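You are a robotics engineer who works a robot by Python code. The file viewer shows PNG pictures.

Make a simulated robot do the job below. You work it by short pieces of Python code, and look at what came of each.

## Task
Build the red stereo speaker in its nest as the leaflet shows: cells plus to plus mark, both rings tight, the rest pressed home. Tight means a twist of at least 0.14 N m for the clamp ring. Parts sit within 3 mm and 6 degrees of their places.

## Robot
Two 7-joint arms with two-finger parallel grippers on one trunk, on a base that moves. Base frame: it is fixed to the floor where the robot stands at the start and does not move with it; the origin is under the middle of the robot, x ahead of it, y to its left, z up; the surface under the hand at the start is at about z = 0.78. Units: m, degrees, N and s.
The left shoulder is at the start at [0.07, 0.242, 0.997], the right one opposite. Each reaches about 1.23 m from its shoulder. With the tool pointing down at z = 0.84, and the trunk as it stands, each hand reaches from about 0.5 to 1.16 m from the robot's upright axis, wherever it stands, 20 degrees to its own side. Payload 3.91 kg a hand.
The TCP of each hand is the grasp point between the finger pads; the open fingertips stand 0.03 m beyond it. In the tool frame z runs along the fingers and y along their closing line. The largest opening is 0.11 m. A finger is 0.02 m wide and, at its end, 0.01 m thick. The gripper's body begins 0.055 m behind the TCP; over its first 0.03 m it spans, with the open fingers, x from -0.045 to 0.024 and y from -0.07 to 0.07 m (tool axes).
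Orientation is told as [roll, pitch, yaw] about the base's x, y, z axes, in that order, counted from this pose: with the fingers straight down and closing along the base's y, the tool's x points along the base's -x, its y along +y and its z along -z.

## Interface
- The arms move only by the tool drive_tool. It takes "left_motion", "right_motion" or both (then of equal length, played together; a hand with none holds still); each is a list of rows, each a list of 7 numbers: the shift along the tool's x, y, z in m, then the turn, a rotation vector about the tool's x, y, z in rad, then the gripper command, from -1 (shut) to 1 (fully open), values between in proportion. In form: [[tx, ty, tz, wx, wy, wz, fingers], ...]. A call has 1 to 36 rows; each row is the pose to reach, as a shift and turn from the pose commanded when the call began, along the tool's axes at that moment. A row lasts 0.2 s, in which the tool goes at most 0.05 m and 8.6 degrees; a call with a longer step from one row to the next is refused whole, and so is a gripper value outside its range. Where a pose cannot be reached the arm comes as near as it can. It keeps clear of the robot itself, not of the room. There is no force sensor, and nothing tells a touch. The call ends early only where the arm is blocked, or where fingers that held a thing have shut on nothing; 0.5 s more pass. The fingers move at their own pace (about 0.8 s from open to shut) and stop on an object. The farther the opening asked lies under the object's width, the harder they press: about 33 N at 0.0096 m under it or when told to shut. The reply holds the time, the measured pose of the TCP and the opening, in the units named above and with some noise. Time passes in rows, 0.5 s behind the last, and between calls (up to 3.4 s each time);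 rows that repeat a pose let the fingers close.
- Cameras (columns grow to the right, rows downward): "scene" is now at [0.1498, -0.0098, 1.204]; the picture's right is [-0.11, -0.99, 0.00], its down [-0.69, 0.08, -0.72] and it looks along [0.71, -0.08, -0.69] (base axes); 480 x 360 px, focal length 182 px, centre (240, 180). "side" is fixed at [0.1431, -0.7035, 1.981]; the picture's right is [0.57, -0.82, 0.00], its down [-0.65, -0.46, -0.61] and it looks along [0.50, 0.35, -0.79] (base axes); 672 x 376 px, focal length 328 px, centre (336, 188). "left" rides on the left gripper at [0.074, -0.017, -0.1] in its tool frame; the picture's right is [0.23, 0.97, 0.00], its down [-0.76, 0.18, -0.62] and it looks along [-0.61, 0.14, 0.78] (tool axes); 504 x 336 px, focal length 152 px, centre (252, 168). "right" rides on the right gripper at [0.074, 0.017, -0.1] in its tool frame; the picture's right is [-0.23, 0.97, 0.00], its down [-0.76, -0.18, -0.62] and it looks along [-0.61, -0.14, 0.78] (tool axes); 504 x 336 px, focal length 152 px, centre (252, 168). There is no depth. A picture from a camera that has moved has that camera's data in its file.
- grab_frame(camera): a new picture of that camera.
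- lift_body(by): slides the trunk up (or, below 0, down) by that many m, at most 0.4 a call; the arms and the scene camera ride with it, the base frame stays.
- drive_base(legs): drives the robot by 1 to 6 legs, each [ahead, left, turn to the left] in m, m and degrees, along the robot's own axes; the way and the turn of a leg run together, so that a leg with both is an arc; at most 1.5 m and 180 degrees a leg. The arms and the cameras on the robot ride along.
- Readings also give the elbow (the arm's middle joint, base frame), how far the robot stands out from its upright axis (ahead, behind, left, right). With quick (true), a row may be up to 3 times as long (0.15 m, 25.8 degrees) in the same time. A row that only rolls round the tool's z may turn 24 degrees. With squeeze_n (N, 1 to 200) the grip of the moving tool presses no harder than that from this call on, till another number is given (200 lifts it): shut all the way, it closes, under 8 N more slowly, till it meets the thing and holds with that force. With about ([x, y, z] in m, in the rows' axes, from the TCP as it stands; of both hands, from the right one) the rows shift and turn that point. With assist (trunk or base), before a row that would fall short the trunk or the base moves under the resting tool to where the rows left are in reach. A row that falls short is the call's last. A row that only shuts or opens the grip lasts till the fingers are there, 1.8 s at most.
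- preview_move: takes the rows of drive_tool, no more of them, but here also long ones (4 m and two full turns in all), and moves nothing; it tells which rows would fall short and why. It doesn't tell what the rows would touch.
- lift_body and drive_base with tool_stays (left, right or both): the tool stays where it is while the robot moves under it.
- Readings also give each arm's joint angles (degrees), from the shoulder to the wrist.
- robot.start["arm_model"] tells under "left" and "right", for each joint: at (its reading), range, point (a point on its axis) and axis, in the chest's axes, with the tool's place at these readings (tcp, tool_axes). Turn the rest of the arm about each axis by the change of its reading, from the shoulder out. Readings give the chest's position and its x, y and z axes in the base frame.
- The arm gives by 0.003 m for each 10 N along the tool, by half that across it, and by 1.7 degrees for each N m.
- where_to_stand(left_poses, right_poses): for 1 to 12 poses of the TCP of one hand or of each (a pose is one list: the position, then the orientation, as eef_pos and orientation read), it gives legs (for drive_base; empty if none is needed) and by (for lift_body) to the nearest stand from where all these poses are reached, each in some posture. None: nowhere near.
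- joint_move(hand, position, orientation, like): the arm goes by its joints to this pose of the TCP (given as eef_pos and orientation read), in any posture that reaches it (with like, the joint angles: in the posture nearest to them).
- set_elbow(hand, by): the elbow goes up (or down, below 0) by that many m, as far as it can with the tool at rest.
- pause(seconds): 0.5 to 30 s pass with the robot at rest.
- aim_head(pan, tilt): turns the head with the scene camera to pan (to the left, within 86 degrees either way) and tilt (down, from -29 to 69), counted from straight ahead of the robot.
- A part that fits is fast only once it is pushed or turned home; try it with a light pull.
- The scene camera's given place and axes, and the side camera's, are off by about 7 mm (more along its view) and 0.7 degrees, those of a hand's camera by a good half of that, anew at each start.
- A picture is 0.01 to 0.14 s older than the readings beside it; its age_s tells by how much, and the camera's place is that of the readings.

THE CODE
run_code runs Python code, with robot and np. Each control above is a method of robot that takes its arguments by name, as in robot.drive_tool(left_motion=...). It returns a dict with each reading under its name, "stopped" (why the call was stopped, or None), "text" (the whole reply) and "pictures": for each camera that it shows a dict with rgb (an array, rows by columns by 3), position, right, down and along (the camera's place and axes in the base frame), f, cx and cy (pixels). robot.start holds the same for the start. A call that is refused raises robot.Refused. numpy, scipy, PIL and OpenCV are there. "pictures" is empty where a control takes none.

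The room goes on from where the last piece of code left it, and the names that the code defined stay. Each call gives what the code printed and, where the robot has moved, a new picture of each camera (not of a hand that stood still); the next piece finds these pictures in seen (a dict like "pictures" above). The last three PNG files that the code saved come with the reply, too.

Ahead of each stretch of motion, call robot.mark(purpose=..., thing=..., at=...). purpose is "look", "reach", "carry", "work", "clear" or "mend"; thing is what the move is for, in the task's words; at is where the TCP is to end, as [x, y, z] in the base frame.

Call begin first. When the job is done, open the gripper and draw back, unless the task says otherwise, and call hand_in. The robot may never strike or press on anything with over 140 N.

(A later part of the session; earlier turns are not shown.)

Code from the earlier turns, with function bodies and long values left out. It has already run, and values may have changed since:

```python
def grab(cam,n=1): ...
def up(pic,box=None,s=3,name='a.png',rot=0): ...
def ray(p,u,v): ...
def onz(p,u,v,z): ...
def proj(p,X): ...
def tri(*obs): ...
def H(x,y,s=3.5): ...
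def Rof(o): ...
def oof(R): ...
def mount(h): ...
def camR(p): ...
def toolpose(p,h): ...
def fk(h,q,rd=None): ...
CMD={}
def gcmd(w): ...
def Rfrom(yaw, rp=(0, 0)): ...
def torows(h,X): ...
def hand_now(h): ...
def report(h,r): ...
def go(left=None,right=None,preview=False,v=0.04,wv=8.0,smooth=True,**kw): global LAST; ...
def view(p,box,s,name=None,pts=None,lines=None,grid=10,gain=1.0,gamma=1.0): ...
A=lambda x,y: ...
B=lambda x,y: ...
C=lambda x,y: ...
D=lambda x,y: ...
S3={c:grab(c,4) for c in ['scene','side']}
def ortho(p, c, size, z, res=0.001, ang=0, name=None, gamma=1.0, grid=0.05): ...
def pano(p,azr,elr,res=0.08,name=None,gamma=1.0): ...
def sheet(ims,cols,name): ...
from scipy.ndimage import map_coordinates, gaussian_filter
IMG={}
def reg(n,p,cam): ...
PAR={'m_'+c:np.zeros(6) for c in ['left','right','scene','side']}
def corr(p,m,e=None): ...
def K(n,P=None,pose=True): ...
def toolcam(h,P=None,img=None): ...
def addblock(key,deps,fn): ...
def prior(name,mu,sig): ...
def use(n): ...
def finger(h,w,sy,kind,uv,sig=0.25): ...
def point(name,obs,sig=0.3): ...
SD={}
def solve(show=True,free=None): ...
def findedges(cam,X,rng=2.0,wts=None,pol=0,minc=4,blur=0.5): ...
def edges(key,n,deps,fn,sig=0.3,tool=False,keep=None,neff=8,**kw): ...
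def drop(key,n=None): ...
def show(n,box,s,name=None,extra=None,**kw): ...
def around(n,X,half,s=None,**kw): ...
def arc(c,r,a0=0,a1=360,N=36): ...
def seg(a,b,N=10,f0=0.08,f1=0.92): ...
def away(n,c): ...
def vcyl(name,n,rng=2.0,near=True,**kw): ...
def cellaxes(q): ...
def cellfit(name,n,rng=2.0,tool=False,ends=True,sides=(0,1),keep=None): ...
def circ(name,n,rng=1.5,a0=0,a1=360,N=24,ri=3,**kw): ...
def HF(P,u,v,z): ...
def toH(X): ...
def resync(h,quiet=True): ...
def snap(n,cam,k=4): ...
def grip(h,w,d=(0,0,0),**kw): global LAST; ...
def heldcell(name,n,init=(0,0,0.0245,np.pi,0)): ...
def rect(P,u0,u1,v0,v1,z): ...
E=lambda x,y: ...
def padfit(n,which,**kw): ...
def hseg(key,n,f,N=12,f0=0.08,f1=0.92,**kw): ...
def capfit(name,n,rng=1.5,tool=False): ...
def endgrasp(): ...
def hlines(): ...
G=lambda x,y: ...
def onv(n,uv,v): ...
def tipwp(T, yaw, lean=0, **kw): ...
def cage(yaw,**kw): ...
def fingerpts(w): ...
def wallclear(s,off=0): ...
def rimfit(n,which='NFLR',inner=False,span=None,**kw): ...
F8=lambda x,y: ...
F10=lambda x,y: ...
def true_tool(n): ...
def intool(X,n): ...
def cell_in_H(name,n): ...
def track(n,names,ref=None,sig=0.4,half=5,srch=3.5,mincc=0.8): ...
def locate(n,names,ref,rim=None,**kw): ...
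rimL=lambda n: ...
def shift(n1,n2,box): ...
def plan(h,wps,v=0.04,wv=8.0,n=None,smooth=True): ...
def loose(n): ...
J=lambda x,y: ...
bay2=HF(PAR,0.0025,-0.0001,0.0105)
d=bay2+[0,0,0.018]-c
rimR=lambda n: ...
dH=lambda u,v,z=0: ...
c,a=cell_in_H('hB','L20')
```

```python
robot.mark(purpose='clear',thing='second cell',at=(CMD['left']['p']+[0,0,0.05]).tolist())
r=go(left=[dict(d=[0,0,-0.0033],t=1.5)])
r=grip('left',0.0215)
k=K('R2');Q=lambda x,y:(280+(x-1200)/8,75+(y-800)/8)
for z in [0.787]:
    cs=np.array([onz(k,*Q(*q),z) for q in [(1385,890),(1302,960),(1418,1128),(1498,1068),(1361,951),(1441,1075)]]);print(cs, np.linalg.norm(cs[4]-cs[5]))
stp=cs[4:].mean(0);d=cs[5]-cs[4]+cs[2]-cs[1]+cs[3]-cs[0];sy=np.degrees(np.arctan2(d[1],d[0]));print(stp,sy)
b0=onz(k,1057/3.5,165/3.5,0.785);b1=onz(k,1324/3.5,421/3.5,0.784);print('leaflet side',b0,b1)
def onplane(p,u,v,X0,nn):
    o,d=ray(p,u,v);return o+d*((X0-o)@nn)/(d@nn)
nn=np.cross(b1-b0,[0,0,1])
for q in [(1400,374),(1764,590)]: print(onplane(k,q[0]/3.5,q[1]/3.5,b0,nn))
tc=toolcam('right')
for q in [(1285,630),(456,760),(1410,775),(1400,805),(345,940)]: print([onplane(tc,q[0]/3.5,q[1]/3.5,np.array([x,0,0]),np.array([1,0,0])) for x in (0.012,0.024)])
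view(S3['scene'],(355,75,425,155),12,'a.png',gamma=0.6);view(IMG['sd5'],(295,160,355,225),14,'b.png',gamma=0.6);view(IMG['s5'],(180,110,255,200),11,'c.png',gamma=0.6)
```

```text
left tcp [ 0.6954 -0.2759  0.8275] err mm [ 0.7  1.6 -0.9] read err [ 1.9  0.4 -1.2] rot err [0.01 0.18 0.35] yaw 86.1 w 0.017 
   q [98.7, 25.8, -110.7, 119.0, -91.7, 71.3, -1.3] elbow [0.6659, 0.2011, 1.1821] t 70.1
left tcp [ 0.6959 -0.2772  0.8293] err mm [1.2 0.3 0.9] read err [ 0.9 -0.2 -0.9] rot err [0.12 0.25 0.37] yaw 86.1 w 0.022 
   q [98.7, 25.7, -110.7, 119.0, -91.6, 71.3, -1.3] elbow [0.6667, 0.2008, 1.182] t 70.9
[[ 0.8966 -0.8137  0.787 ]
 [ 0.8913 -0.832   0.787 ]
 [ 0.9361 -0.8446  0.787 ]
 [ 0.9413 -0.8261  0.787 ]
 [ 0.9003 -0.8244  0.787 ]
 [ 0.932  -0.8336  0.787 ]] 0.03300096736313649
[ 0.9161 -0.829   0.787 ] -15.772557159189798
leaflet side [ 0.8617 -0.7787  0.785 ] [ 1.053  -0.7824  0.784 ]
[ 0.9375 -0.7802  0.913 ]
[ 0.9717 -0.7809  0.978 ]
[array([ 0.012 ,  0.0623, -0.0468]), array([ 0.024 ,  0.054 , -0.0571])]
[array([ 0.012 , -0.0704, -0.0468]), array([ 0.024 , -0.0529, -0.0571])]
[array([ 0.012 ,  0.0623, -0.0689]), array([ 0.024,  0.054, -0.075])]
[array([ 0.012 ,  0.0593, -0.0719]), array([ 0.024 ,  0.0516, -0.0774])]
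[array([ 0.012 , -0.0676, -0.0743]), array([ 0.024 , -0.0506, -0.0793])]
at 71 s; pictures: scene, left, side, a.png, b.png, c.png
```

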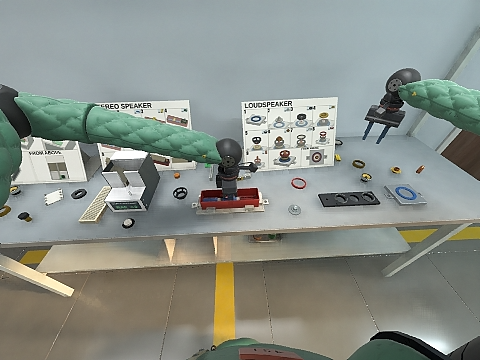

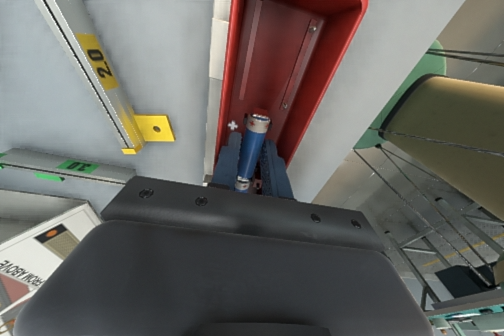

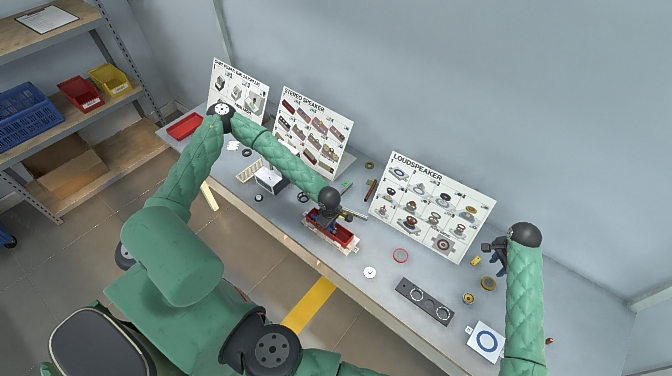

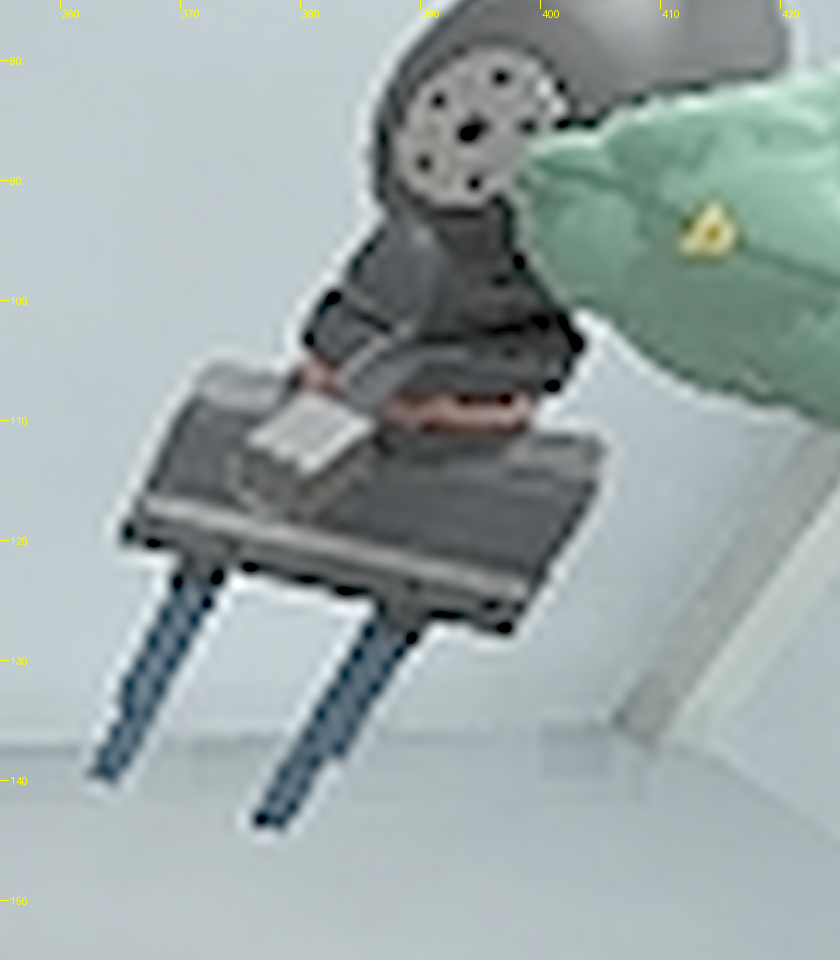

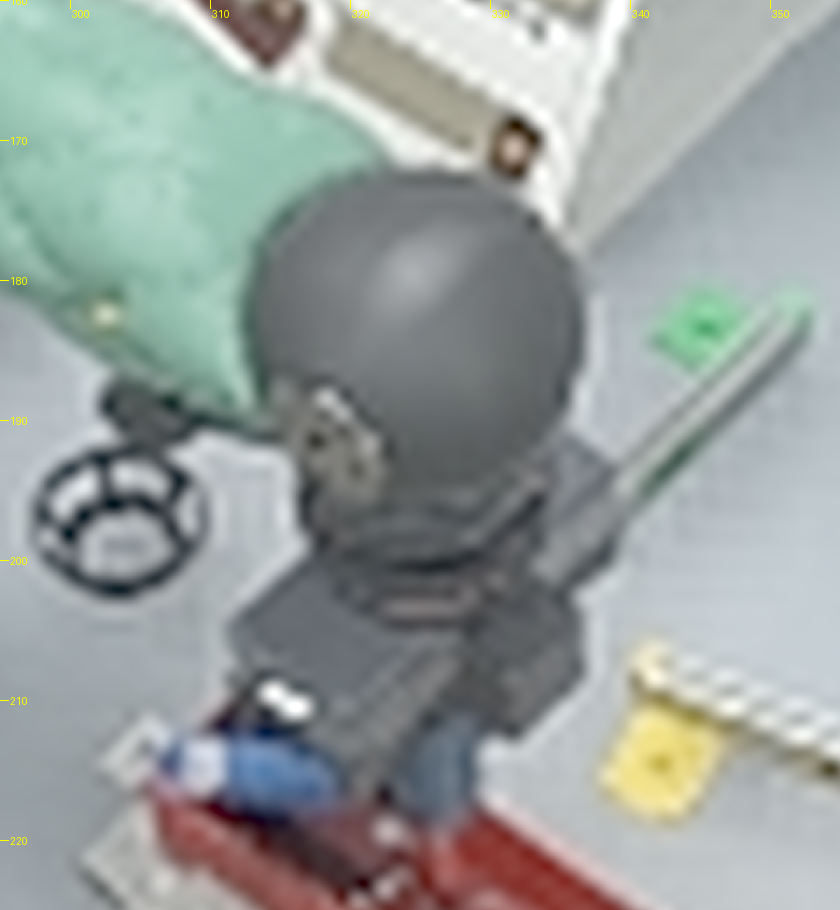

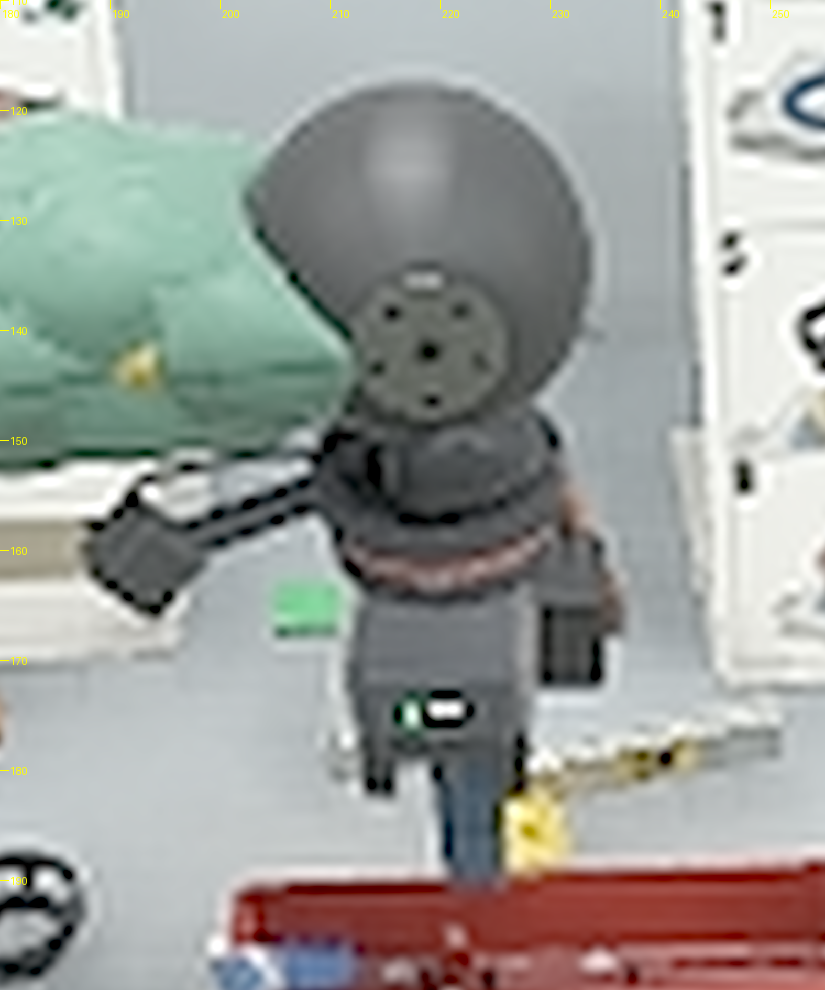

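```python
sy=-15.8; stp=np.array([0.915,-0.829,0.789]); ey=np.array([-np.sin(np.radians(sy)),np.cos(np.radians(sy)),0])
tg=stp-0.018*ey; tg[2]=0.8125
resync('right')
robot.mark(purpose='reach',thing='yellow strap (left hand draws back)',at=tg.tolist())
r=go(left=[dict(d=[0,0,0.05],v=0.025),dict(p=[0.70,-0.12,0.985]),dict(p=[0.72,0.18,1.02],w=0.04)],right=[dict(p=tg+[0,-0.003,0.045],yaw=sy,rp=(0,0),w=0.067)])
snap('R3','right',6)
show('R3',[150,10,420,210],6,'a.png',extra=[arc(PAR['ringR'][:3],PAR['ringR'][3],0,359)[:,0],cs[[0,1,2,3,0]]])
```

```text
left tcp [0.7183 0.1808 1.0226] err mm [-1.7  0.8  2.6] read err [-0.8 -0.3  1.8] rot err [0.24 0.04 0.18] yaw 86.1 w 0.0407 
   q [115.5, 74.5, -107.6, 120.8, -81.1, 92.6, -48.3] elbow [0.333, 0.5121, 1.1869] t 75.0
right tcp [ 0.911  -0.8476  0.8568] err mm [ 0.9  1.7 -0.7] read err [-0.7  2.7 -2. ] rot err [-0.11 -0.16  0.2 ] yaw -15.8 w 0.0668 
   q [74.5, 65.8, -75.7, 84.7, -96.7, 89.1, -146.3] elbow [0.4169, -0.9652, 1.0614] t 75.0
at 75 s; pictures: scene, right, left, side, a.png
```

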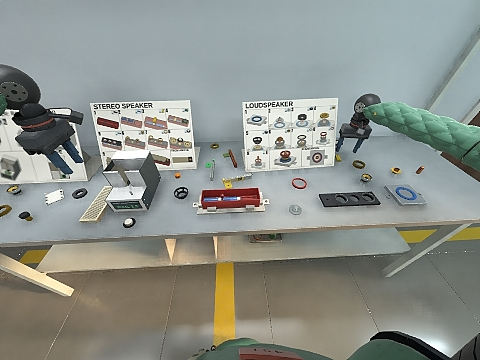

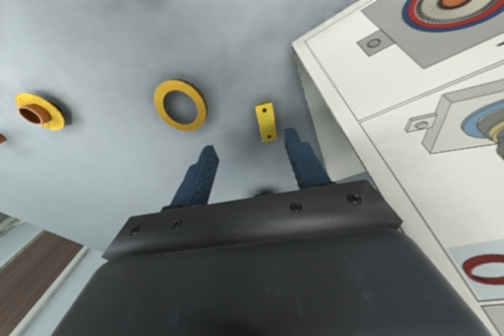

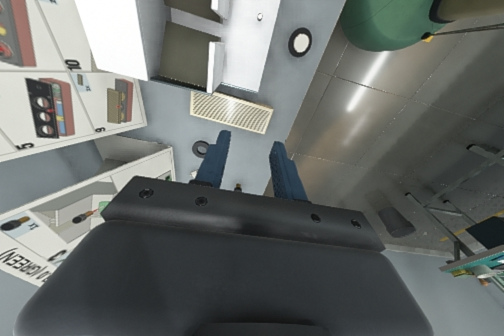

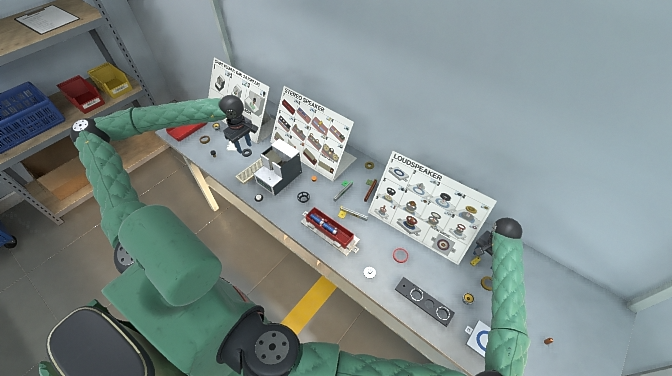

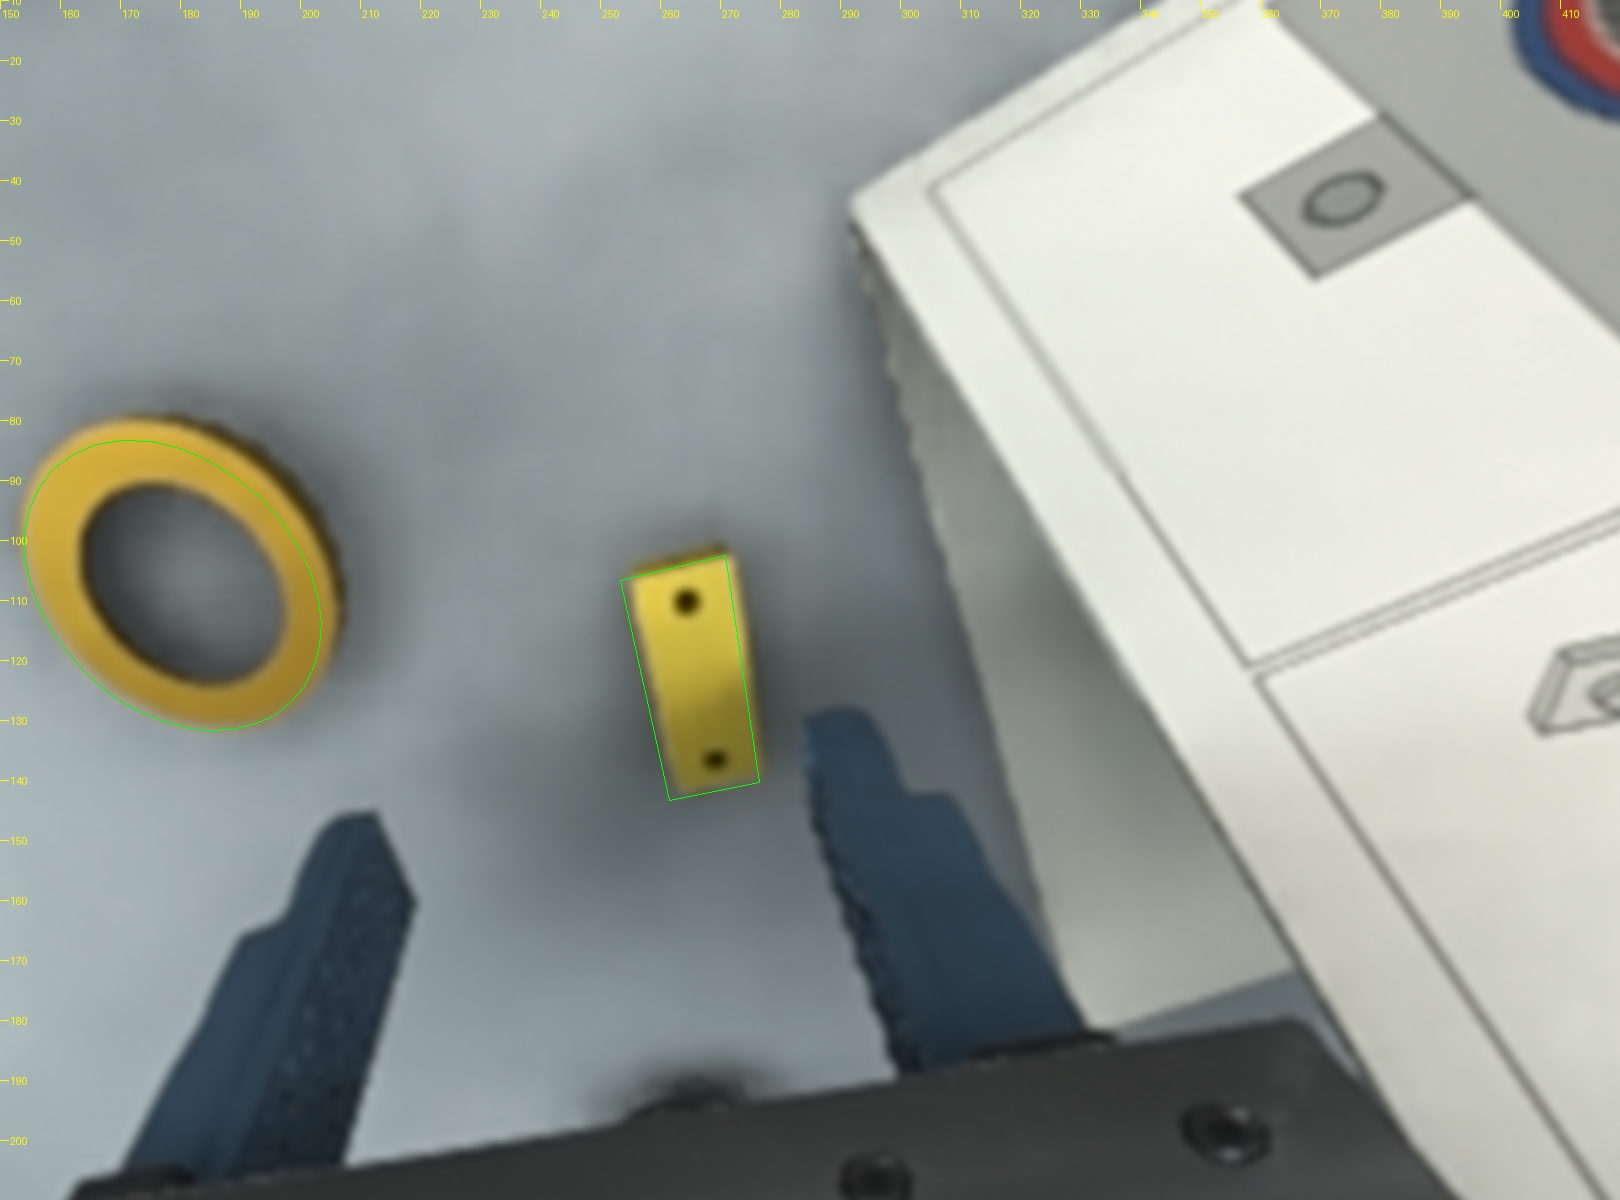

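```python
snap('L22','left',6)
Z=lambda x,y:(150+x/6,10+y/6)
def blob(n,uv,rad=3,dark=True,wts=(1,1,0)):
    a=IMG[n]['rgbf']@np.array(wts,np.float32);uv=np.array(uv,float)
    for it in range(5):
        g=np.arange(-rad,rad+.01,0.2);U,V=np.meshgrid(g,g);m=(U*U+V*V)<=rad*rad
        I=map_coordinates(a,[V+uv[1]-.5,U+uv[0]-.5],order=3);I=-I if dark else I
        lo=np.median(I[m&((U*U+V*V)>(0.85*rad)**2)]);w=np.clip(I-(lo+0.35*(I[m].max()-lo)),0,None)*m
        uv=uv+np.array([(w*U).sum(),(w*V).sum()])/w.sum()
    return tuple(uv)
point('sh1',dict(R2=blob('R2',Q(1361,951),2.3),R3=blob('R3',Z(686,601),3.5)),0.2);point('sh2',dict(R2=blob('R2',Q(1441,1075),2.3),R3=blob('R3',Z(715,760),3)),0.2)
point('ls1',dict(R2=(1083/3.5,147/3.5),R3=Z(927,188)),0.5);point('ls2',dict(R2=(1233/3.5,70/3.5),R3=Z(1343,200)),0.5);point('ls3',dict(R2=(1197/3.5,90/3.5),R3=Z(1238,196)),0.5);point('ls4',dict(R2=(1235/3.5,104/3.5),R3=Z(1313,281)),0.5)
drop('ringR');drop('redring');PAR['ringR'][3]=0.026;PAR['ringR'][:2]+=[-0.0012,0.001]
for it in range(3):
    for n in ['R2','R3']: circ('ringR',n,[2.5,1.5,1][it],wts=(1,0.3,-1),pol=1)
    solve(it==2)
print(PAR['ringR'],PAR['ringL'],PAR['sh1'],PAR['sh2'],np.linalg.norm(PAR['sh1']-PAR['sh2']),np.linalg.norm((PAR['pinN']-PAR['pinF'])[:2]),PAR['zt'],PAR['e_R3'],PAR['H'])
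stp=(PAR['sh1']+PAR['sh2'])/2;d=PAR['sh2']-PAR['sh1'];print(np.degrees(np.arctan2(d[1],d[0])),intool(stp,'R3'),intool(PAR['ringR'],'R3'),SD['sh1'])
view(IMG['R3'],(245,92,290,150),16,'a.png',gamma=0.8)
view(IMG['L22'],(0,0,170,170),8,None,grid=0).rotate(-90).save('b.png')
view(IMG['L22'],(175,15,325,150),10,'c.png')
```

```text
chi2 626.7 n 1584
m_left [ 0.8  1.2 -3.9] [-0.35  0.07 -0.3 ] +- [0.2 0.3 0.4] [0.08 0.07 0.06]
m_right [ 2.3  0.  -0.4] [-0.15  0.07  0.21] +- [0.2 0.4 0.4] [0.1  0.08 0.06]
m_scene [0. 0. 0.] [0. 0. 0.] +- [ 6.  6. 10.] [0.6 0.6 0.6]
m_side [0. 0. 0.] [0. 0. 0.] +- [ 6.  6. 10.] [0.6 0.6 0.6]
big [(('e', 'cellF_s1', 'L5'), np.float64(3.2)), (('p', 'c2p', 'L18'), np.float64(4.3))]
[ 0.854  -0.8993  0.7923  0.0259] [0.7668 0.5848 0.7923 0.0258] [ 0.8994 -0.8233  0.7902] [ 0.9319 -0.8323  0.7872] 0.033856812352582526 0.031833221687593644 [0.7812] [-0.     -0.0005 -0.0001 -0.0001 -0.0001  0.0001] [ 0.6967 -0.2746  0.7955 -0.0683]
-15.457385549392221 [0.0012 0.0209 0.0679] [ 0.0413 -0.0645  0.0643] [0.0026 0.0008 0.0074]
at 75 s; pictures: a.png, b.png, c.png
```

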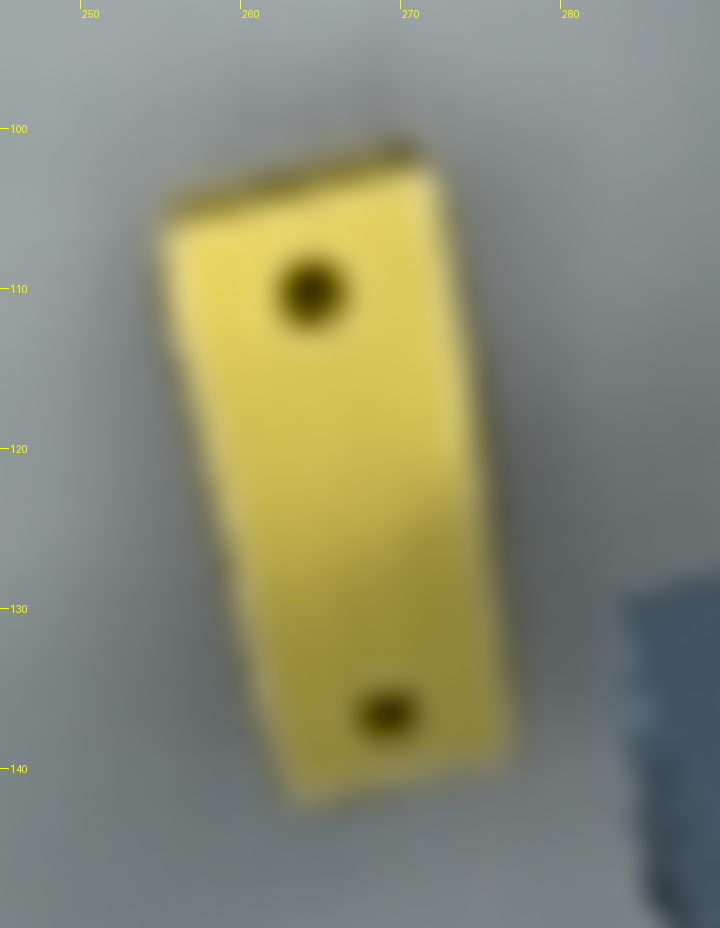

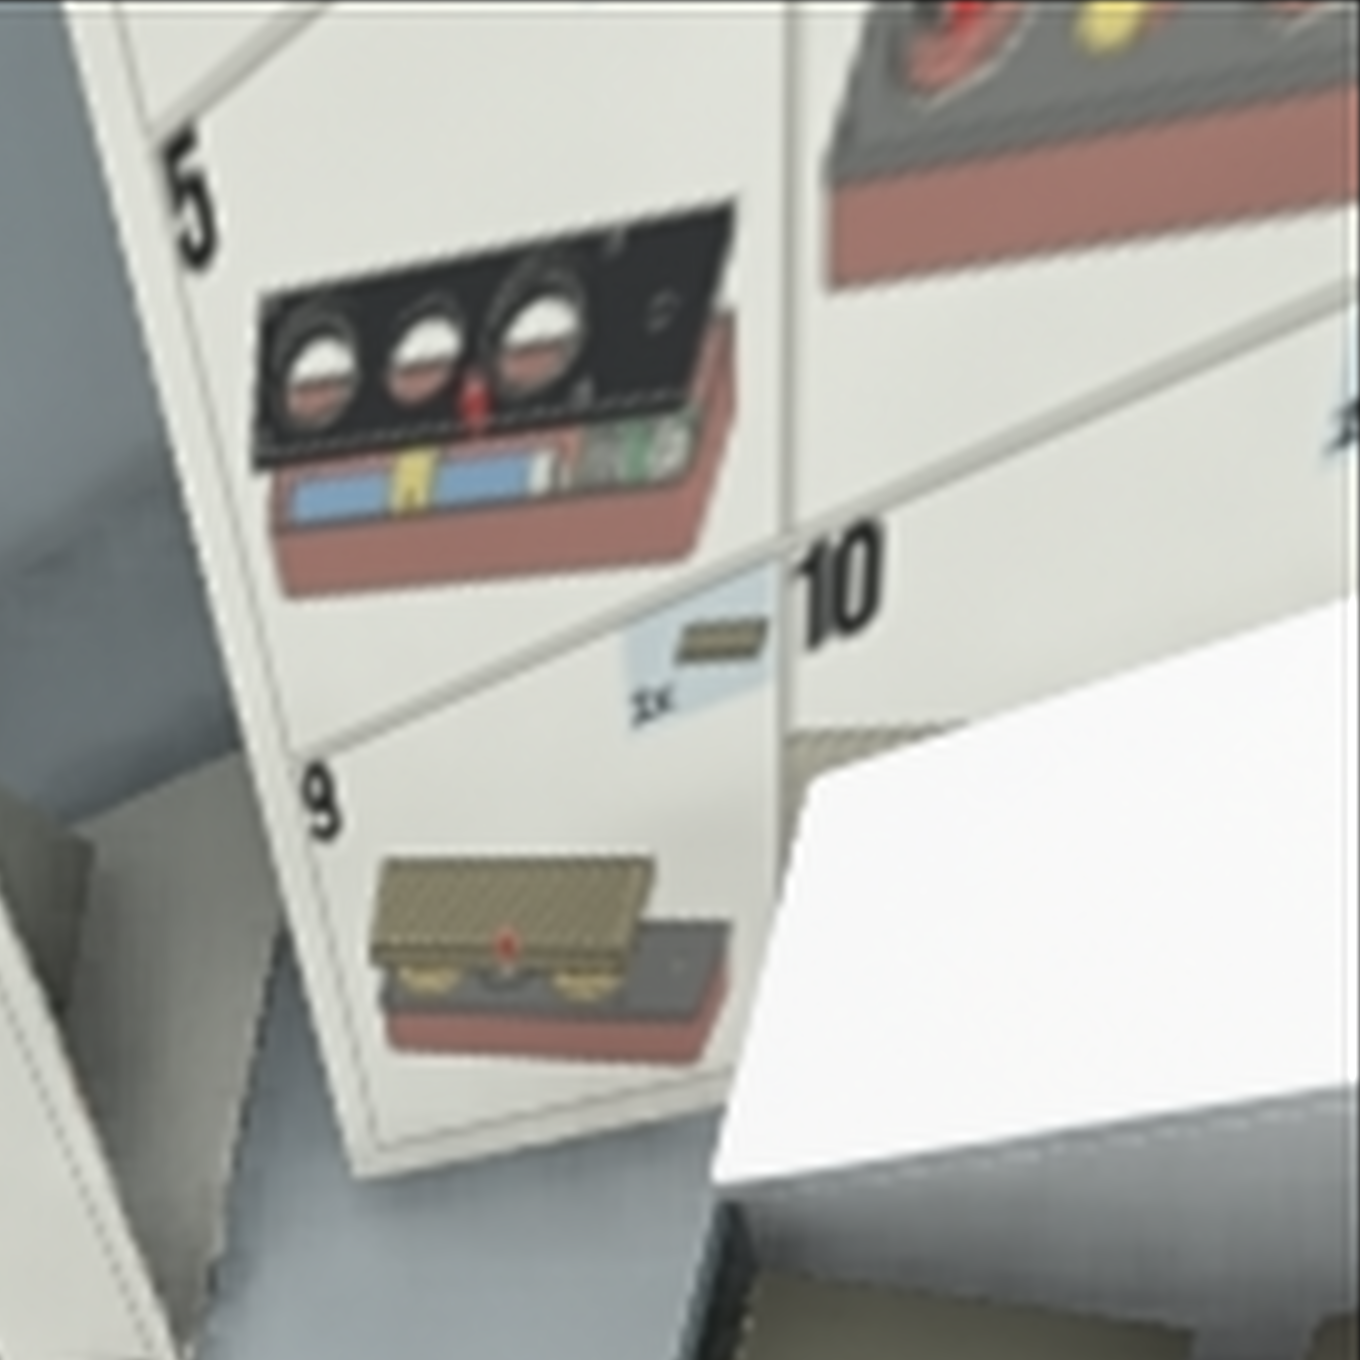

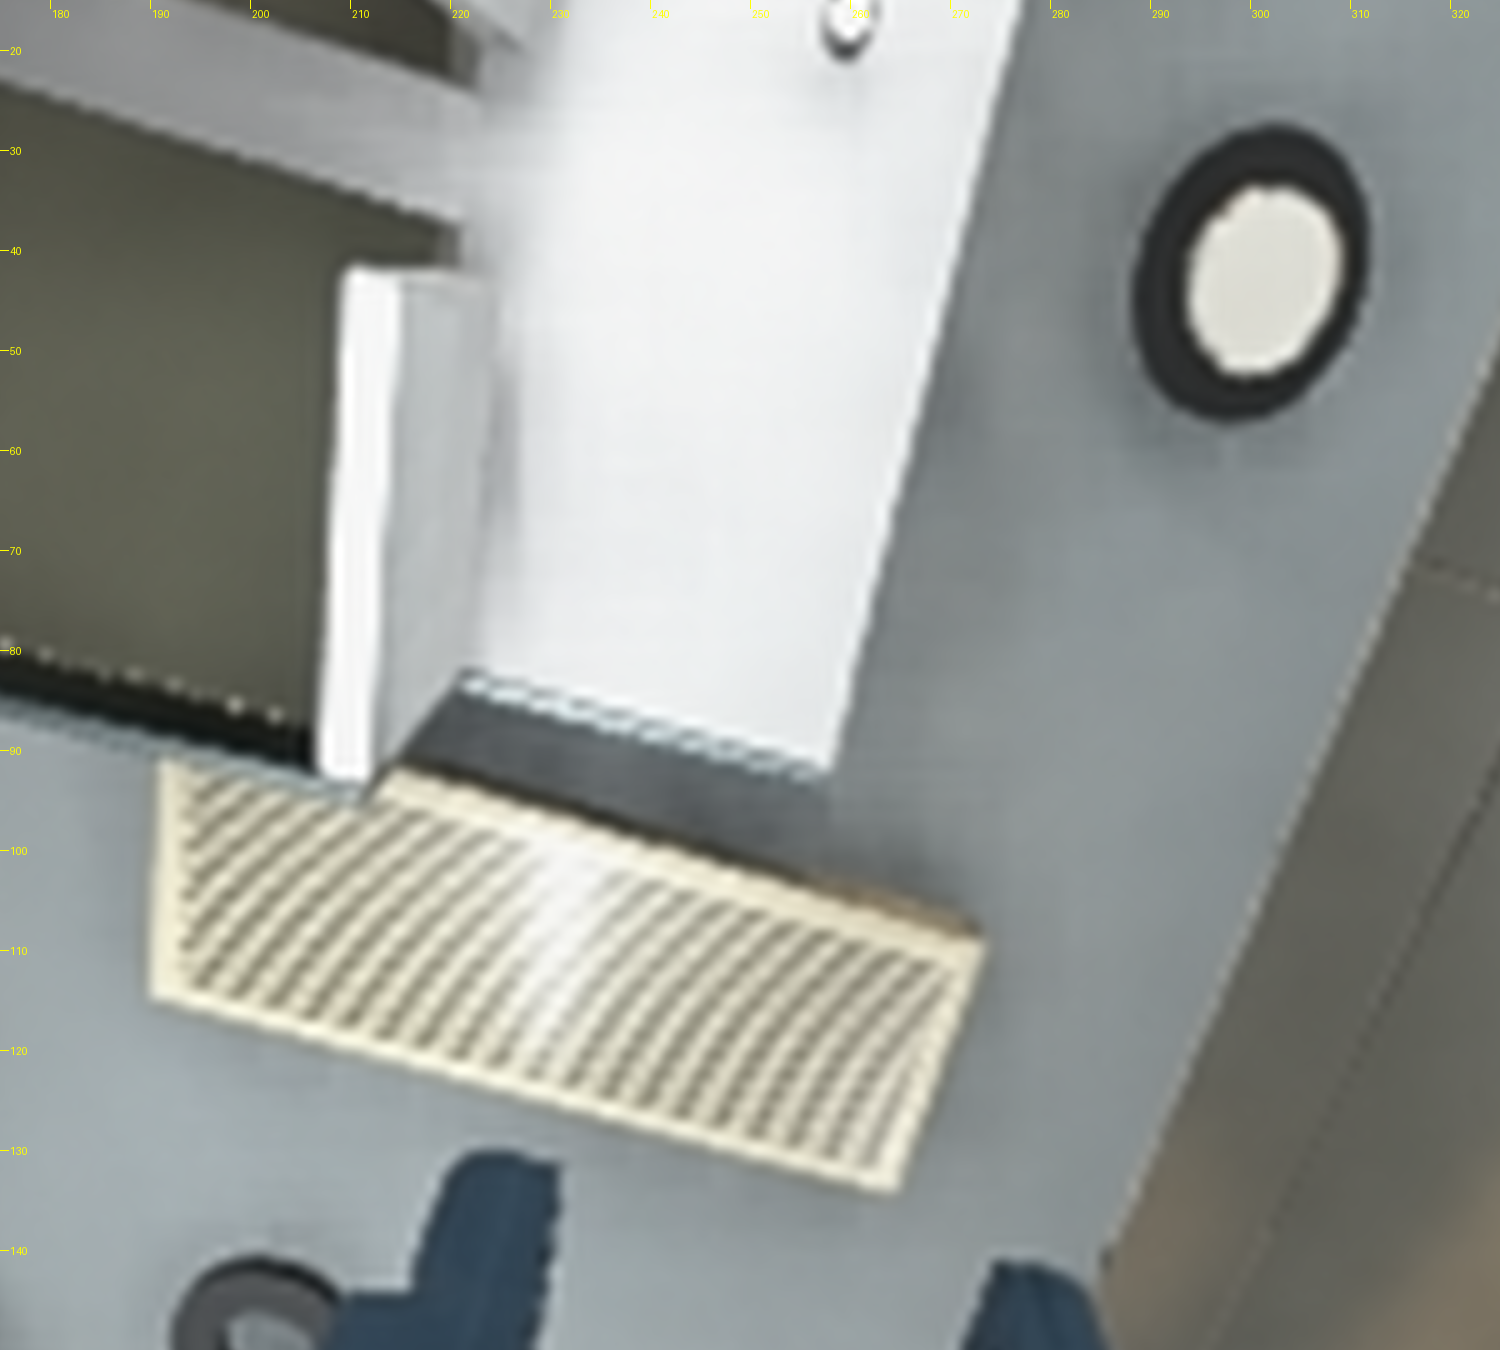

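```python
t,R=true_tool('R3');d=R@np.array([0.0005,0.002,0]);dz=0.8122-t[2]
r=go(right=[dict(d=[d[0],d[1],-0.02],v=0.015,yaw=-15.9),dict(d=[0,0,dz+0.02],v=0.01)])
snap('R4','right',6)
track('R4',['ls1','ls2','ls3','ls4','sh1','sh2'],'R3',srch=5)
addblock('strapflat',['sh1','sh2'],lambda P:np.array([(P['sh1'][2]-P['sh2'][2])/0.0002]))
solve(False,free=['e_R4','sh1','sh2','ls1','ls2','ls3','ls4'])
for n in ['sh1','sh2']: point(n,dict(R4=blob('R4',proj(K('R4'),PAR[n]),4)),0.2)
for it in range(2):
    circ('ringR','R4',[2.5,1.2][it],wts=(1,0.3,-1),pol=1,keep=lambda m:(m[:,1]<150)|(m[:,0]<185));solve(False)
stp=(PAR['sh1']+PAR['sh2'])/2
print(PAR['sh1'],PAR['sh2'],SD['sh1'],np.linalg.norm(PAR['sh1']-PAR['sh2']),PAR['e_R4'],intool(stp,'R4'),intool(PAR['ringR'],'R4'),PAR['ringR'],true_tool('R4')[0])
show('R4',[110,60,390,200],6,'a.png',gamma=0.8)
```

```text
right tcp [ 0.9098 -0.8462  0.8128] err mm [-0.3  1.1 -0.3] read err [-0.1  2.  -1.1] rot err [-0.27 -0.09  0.18] yaw -15.9 w 0.0668 
   q [72.6, 65.4, -77.7, 84.1, -97.2, 85.2, -146.2] elbow [0.4161, -0.9649, 1.0501] t 76.5
  no match ls2 0.68
tracked {'ls1': [-1.0, -0.1], 'ls3': [-0.3, -0.1], 'ls4': [-0.3, 1.0], 'sh1': [-0.5, 0.4], 'sh2': [-0.5, 0.8]}
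[ 0.8991 -0.8234  0.791 ] [ 0.9299 -0.832   0.791 ] [0.0009 0.0005 0.0019] 0.031995275722846384 [ 0.0001  0.0002 -0.0003  0.0001 -0.0004  0.0005] [0.0006 0.0188 0.0214] [ 0.0396 -0.0665  0.02  ] [ 0.8539 -0.8993  0.7927  0.0258] [ 0.91   -0.8459  0.8125]
at 77 s; pictures: scene, right, side, a.png
```

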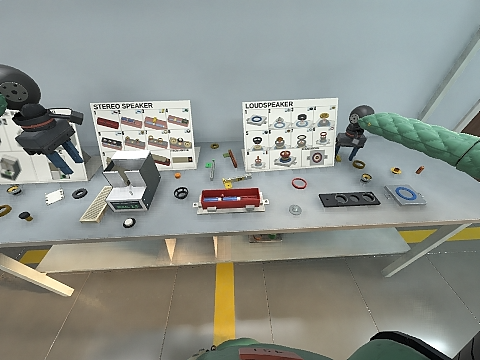

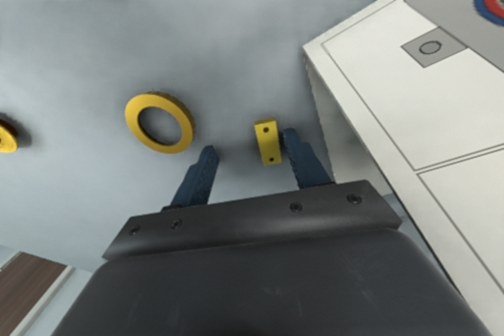

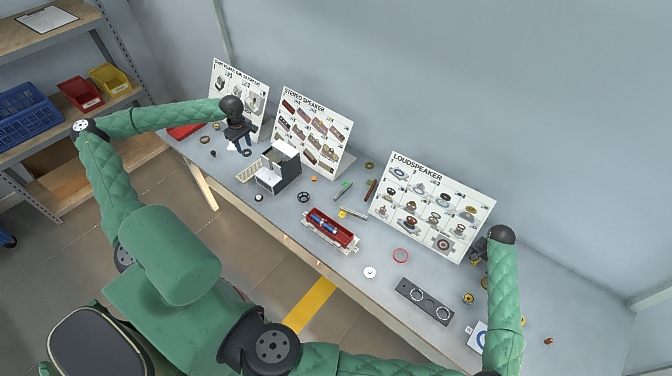

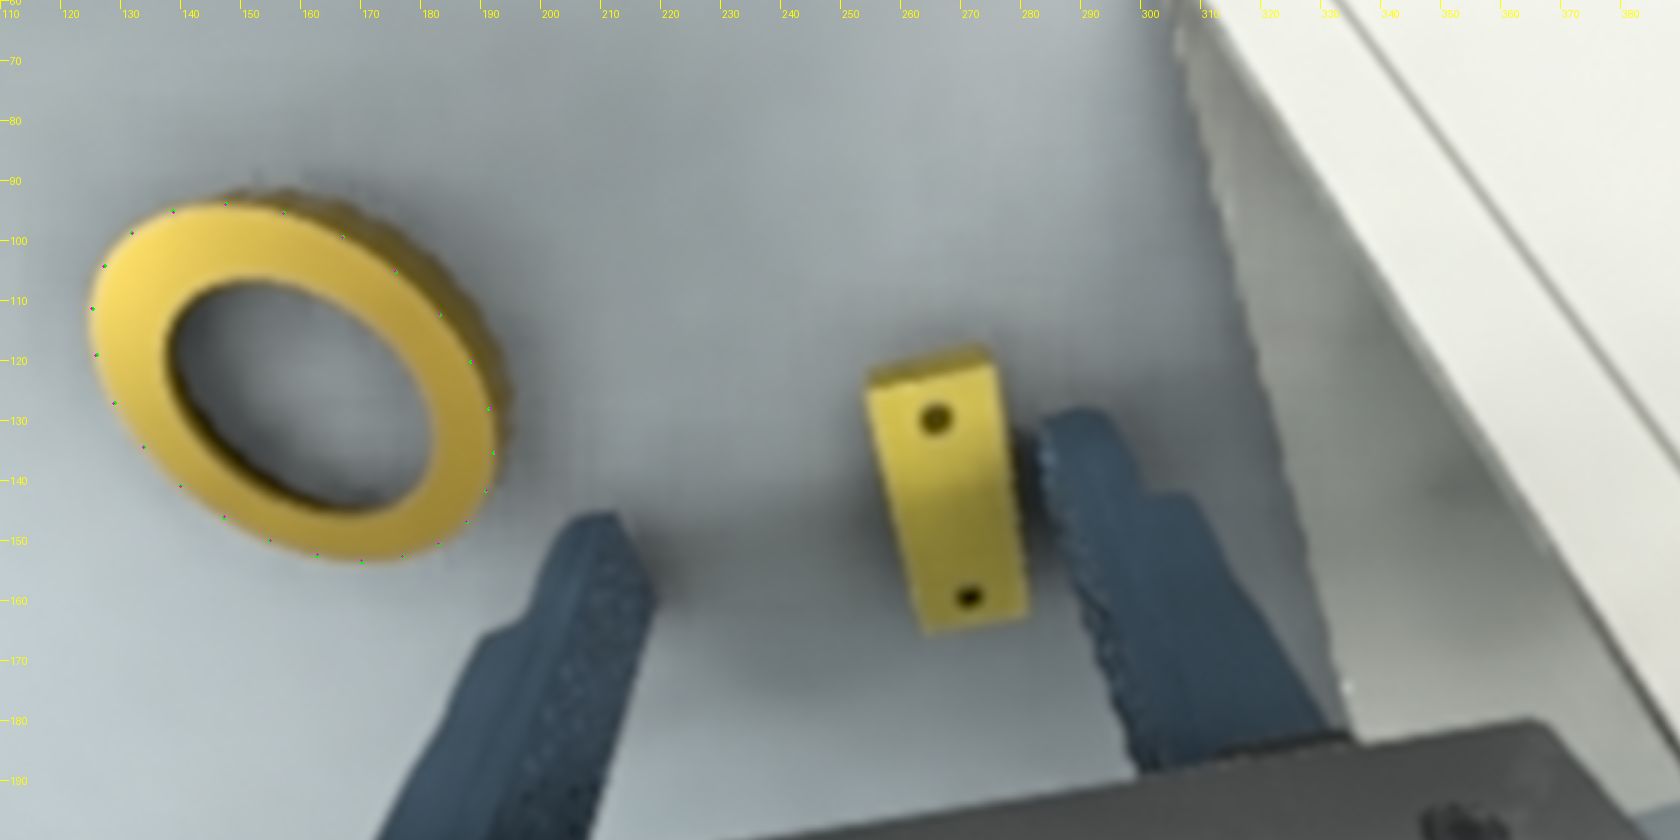

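```python
PAR['zt2']=np.array([0.7825]);a=away('R4',PAR['ringR'])
PAR['strapd']=np.array([0.0225,0.009]) 
def SF(P,x,y,z):
    c=(P['sh1']+P['sh2'])/2;e=P['sh2']-P['sh1'];e[2]=0;e/=np.linalg.norm(e);f=np.cross([0,0,1],e);X=c+x*e+y*f
    if z is not None: X[2]=z
    return X
for it in range(2):
    edges('rb','R4',['ringR','zt2'],lambda P:arc([P['ringR'][0],P['ringR'][1],P['zt2'][0]],P['ringR'][3],a+135,a+225,10),wts=(1,0.3,-1.3),pol=1,rng=1.5)
    for nm,(p0,p1) in dict(a=((-1,-1),(1,-1)),b=((1,-1),(1,1)),c=((1,1),(-1,1)),d=((-1,1),(-1,-1))).items():
        edges('st'+nm,'R4',['strapd','sh1','sh2'],lambda P,p0=p0,p1=p1:seg(SF(P,*(p0*P['strapd']),None),SF(P,*(p1*P['strapd']),None),6,0.15,0.85),wts=(1,1,0),rng=1.5)
    solve(False,free=['zt2','strapd'])
PAR['zt3']=np.array([0.784])
for it in range(2):
    edges('stbot','R4',['strapd','sh1','sh2','zt3'],lambda P:seg(SF(P,-P['strapd'][0],0.008,P['zt3'][0]),SF(P,-P['strapd'][0],-0.008,P['zt3'][0]),6),wts=(0,0,1),rng=1.5);solve(False,free=['zt3'])
print(PAR['zt2'],PAR['zt3'],PAR['strapd'],PAR['zt'])
show('R4',[245,108,305,172],14,'a.png')
```

```text
[0.7836] [0.7826] [0.0221 0.0092] [0.7814]
at 77 s; pictures: a.png
```

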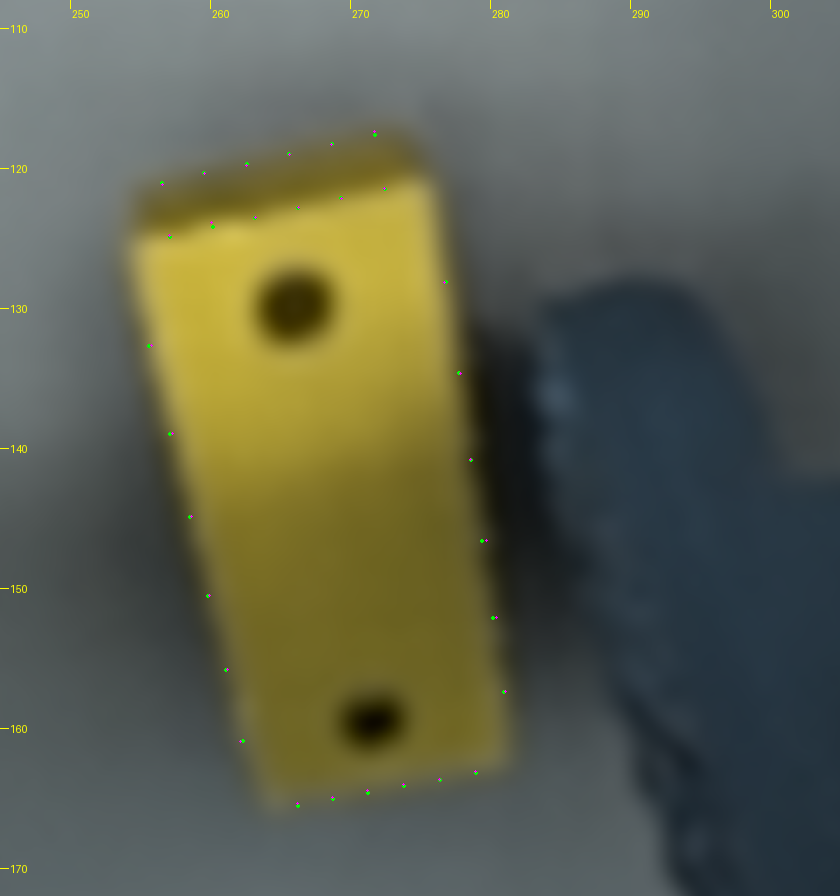

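```python
r=go(right=[dict(d=[0,0,0.0012],w=0.052,t=1),dict(w=0.018,t=3),dict(w=0,t=1),dict(t=1)],smooth=0.3,squeeze_n=200)
assert 0.014<r['right_width']<0.021
snap('R5','right',4)
pinc=(PAR['pinN']+PAR['pinF'])/2;print(toH(pinc)*1000)
robot.mark(purpose='carry',thing='yellow strap',at=(pinc+[0,0,0.024]).tolist())
W=[dict(d=[-0.005,-0.004,0.03],v=0.02),dict(p=[0.83,-0.83,0.90]),dict(p=[0.73,-0.55,0.915],yaw=-9),dict(p=[pinc[0],pinc[1]-0.05,0.89]),dict(p=[pinc[0],pinc[1],0.876],yaw=-3.9)]
r=go(right=W)
snap('R6','right',6)
print(shift('R5','R6',(240,124,258,140)))
show('R6',[130,60,350,190],8,'a.png',extra=hlines(),gamma=0.8,pts=[PAR['pinN'],PAR['pinF']])
```

```text
right tcp [ 0.9116 -0.845   0.8131] err mm [ 1.4  2.2 -1.2] read err [-0.8  0.9 -3. ] rot err [-0.24 -0.01  0.24] yaw -15.9 w 0.0166 
   q [72.6, 65.2, -77.7, 83.8, -97.1, 85.3, -146.4] elbow [0.4197, -0.9652, 1.051] t 79.5
[-32.7654   0.0444  27.2285]
right tcp [ 0.6992 -0.2411  0.8724] err mm [ 0.3  0.8 -3.6] read err [-1.6 -0.5 -3. ] rot err [-0.06  0.1   0.16] yaw -3.9 w 0.0166 
   q [76.0, 31.5, -81.2, 121.1, -99.8, 97.1, -88.2] elbow [0.6368, -0.7393, 1.0089] t 85.0
(-0.35, -0.06, 0.89)
at 85 s; pictures: scene, right, side, a.png
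```

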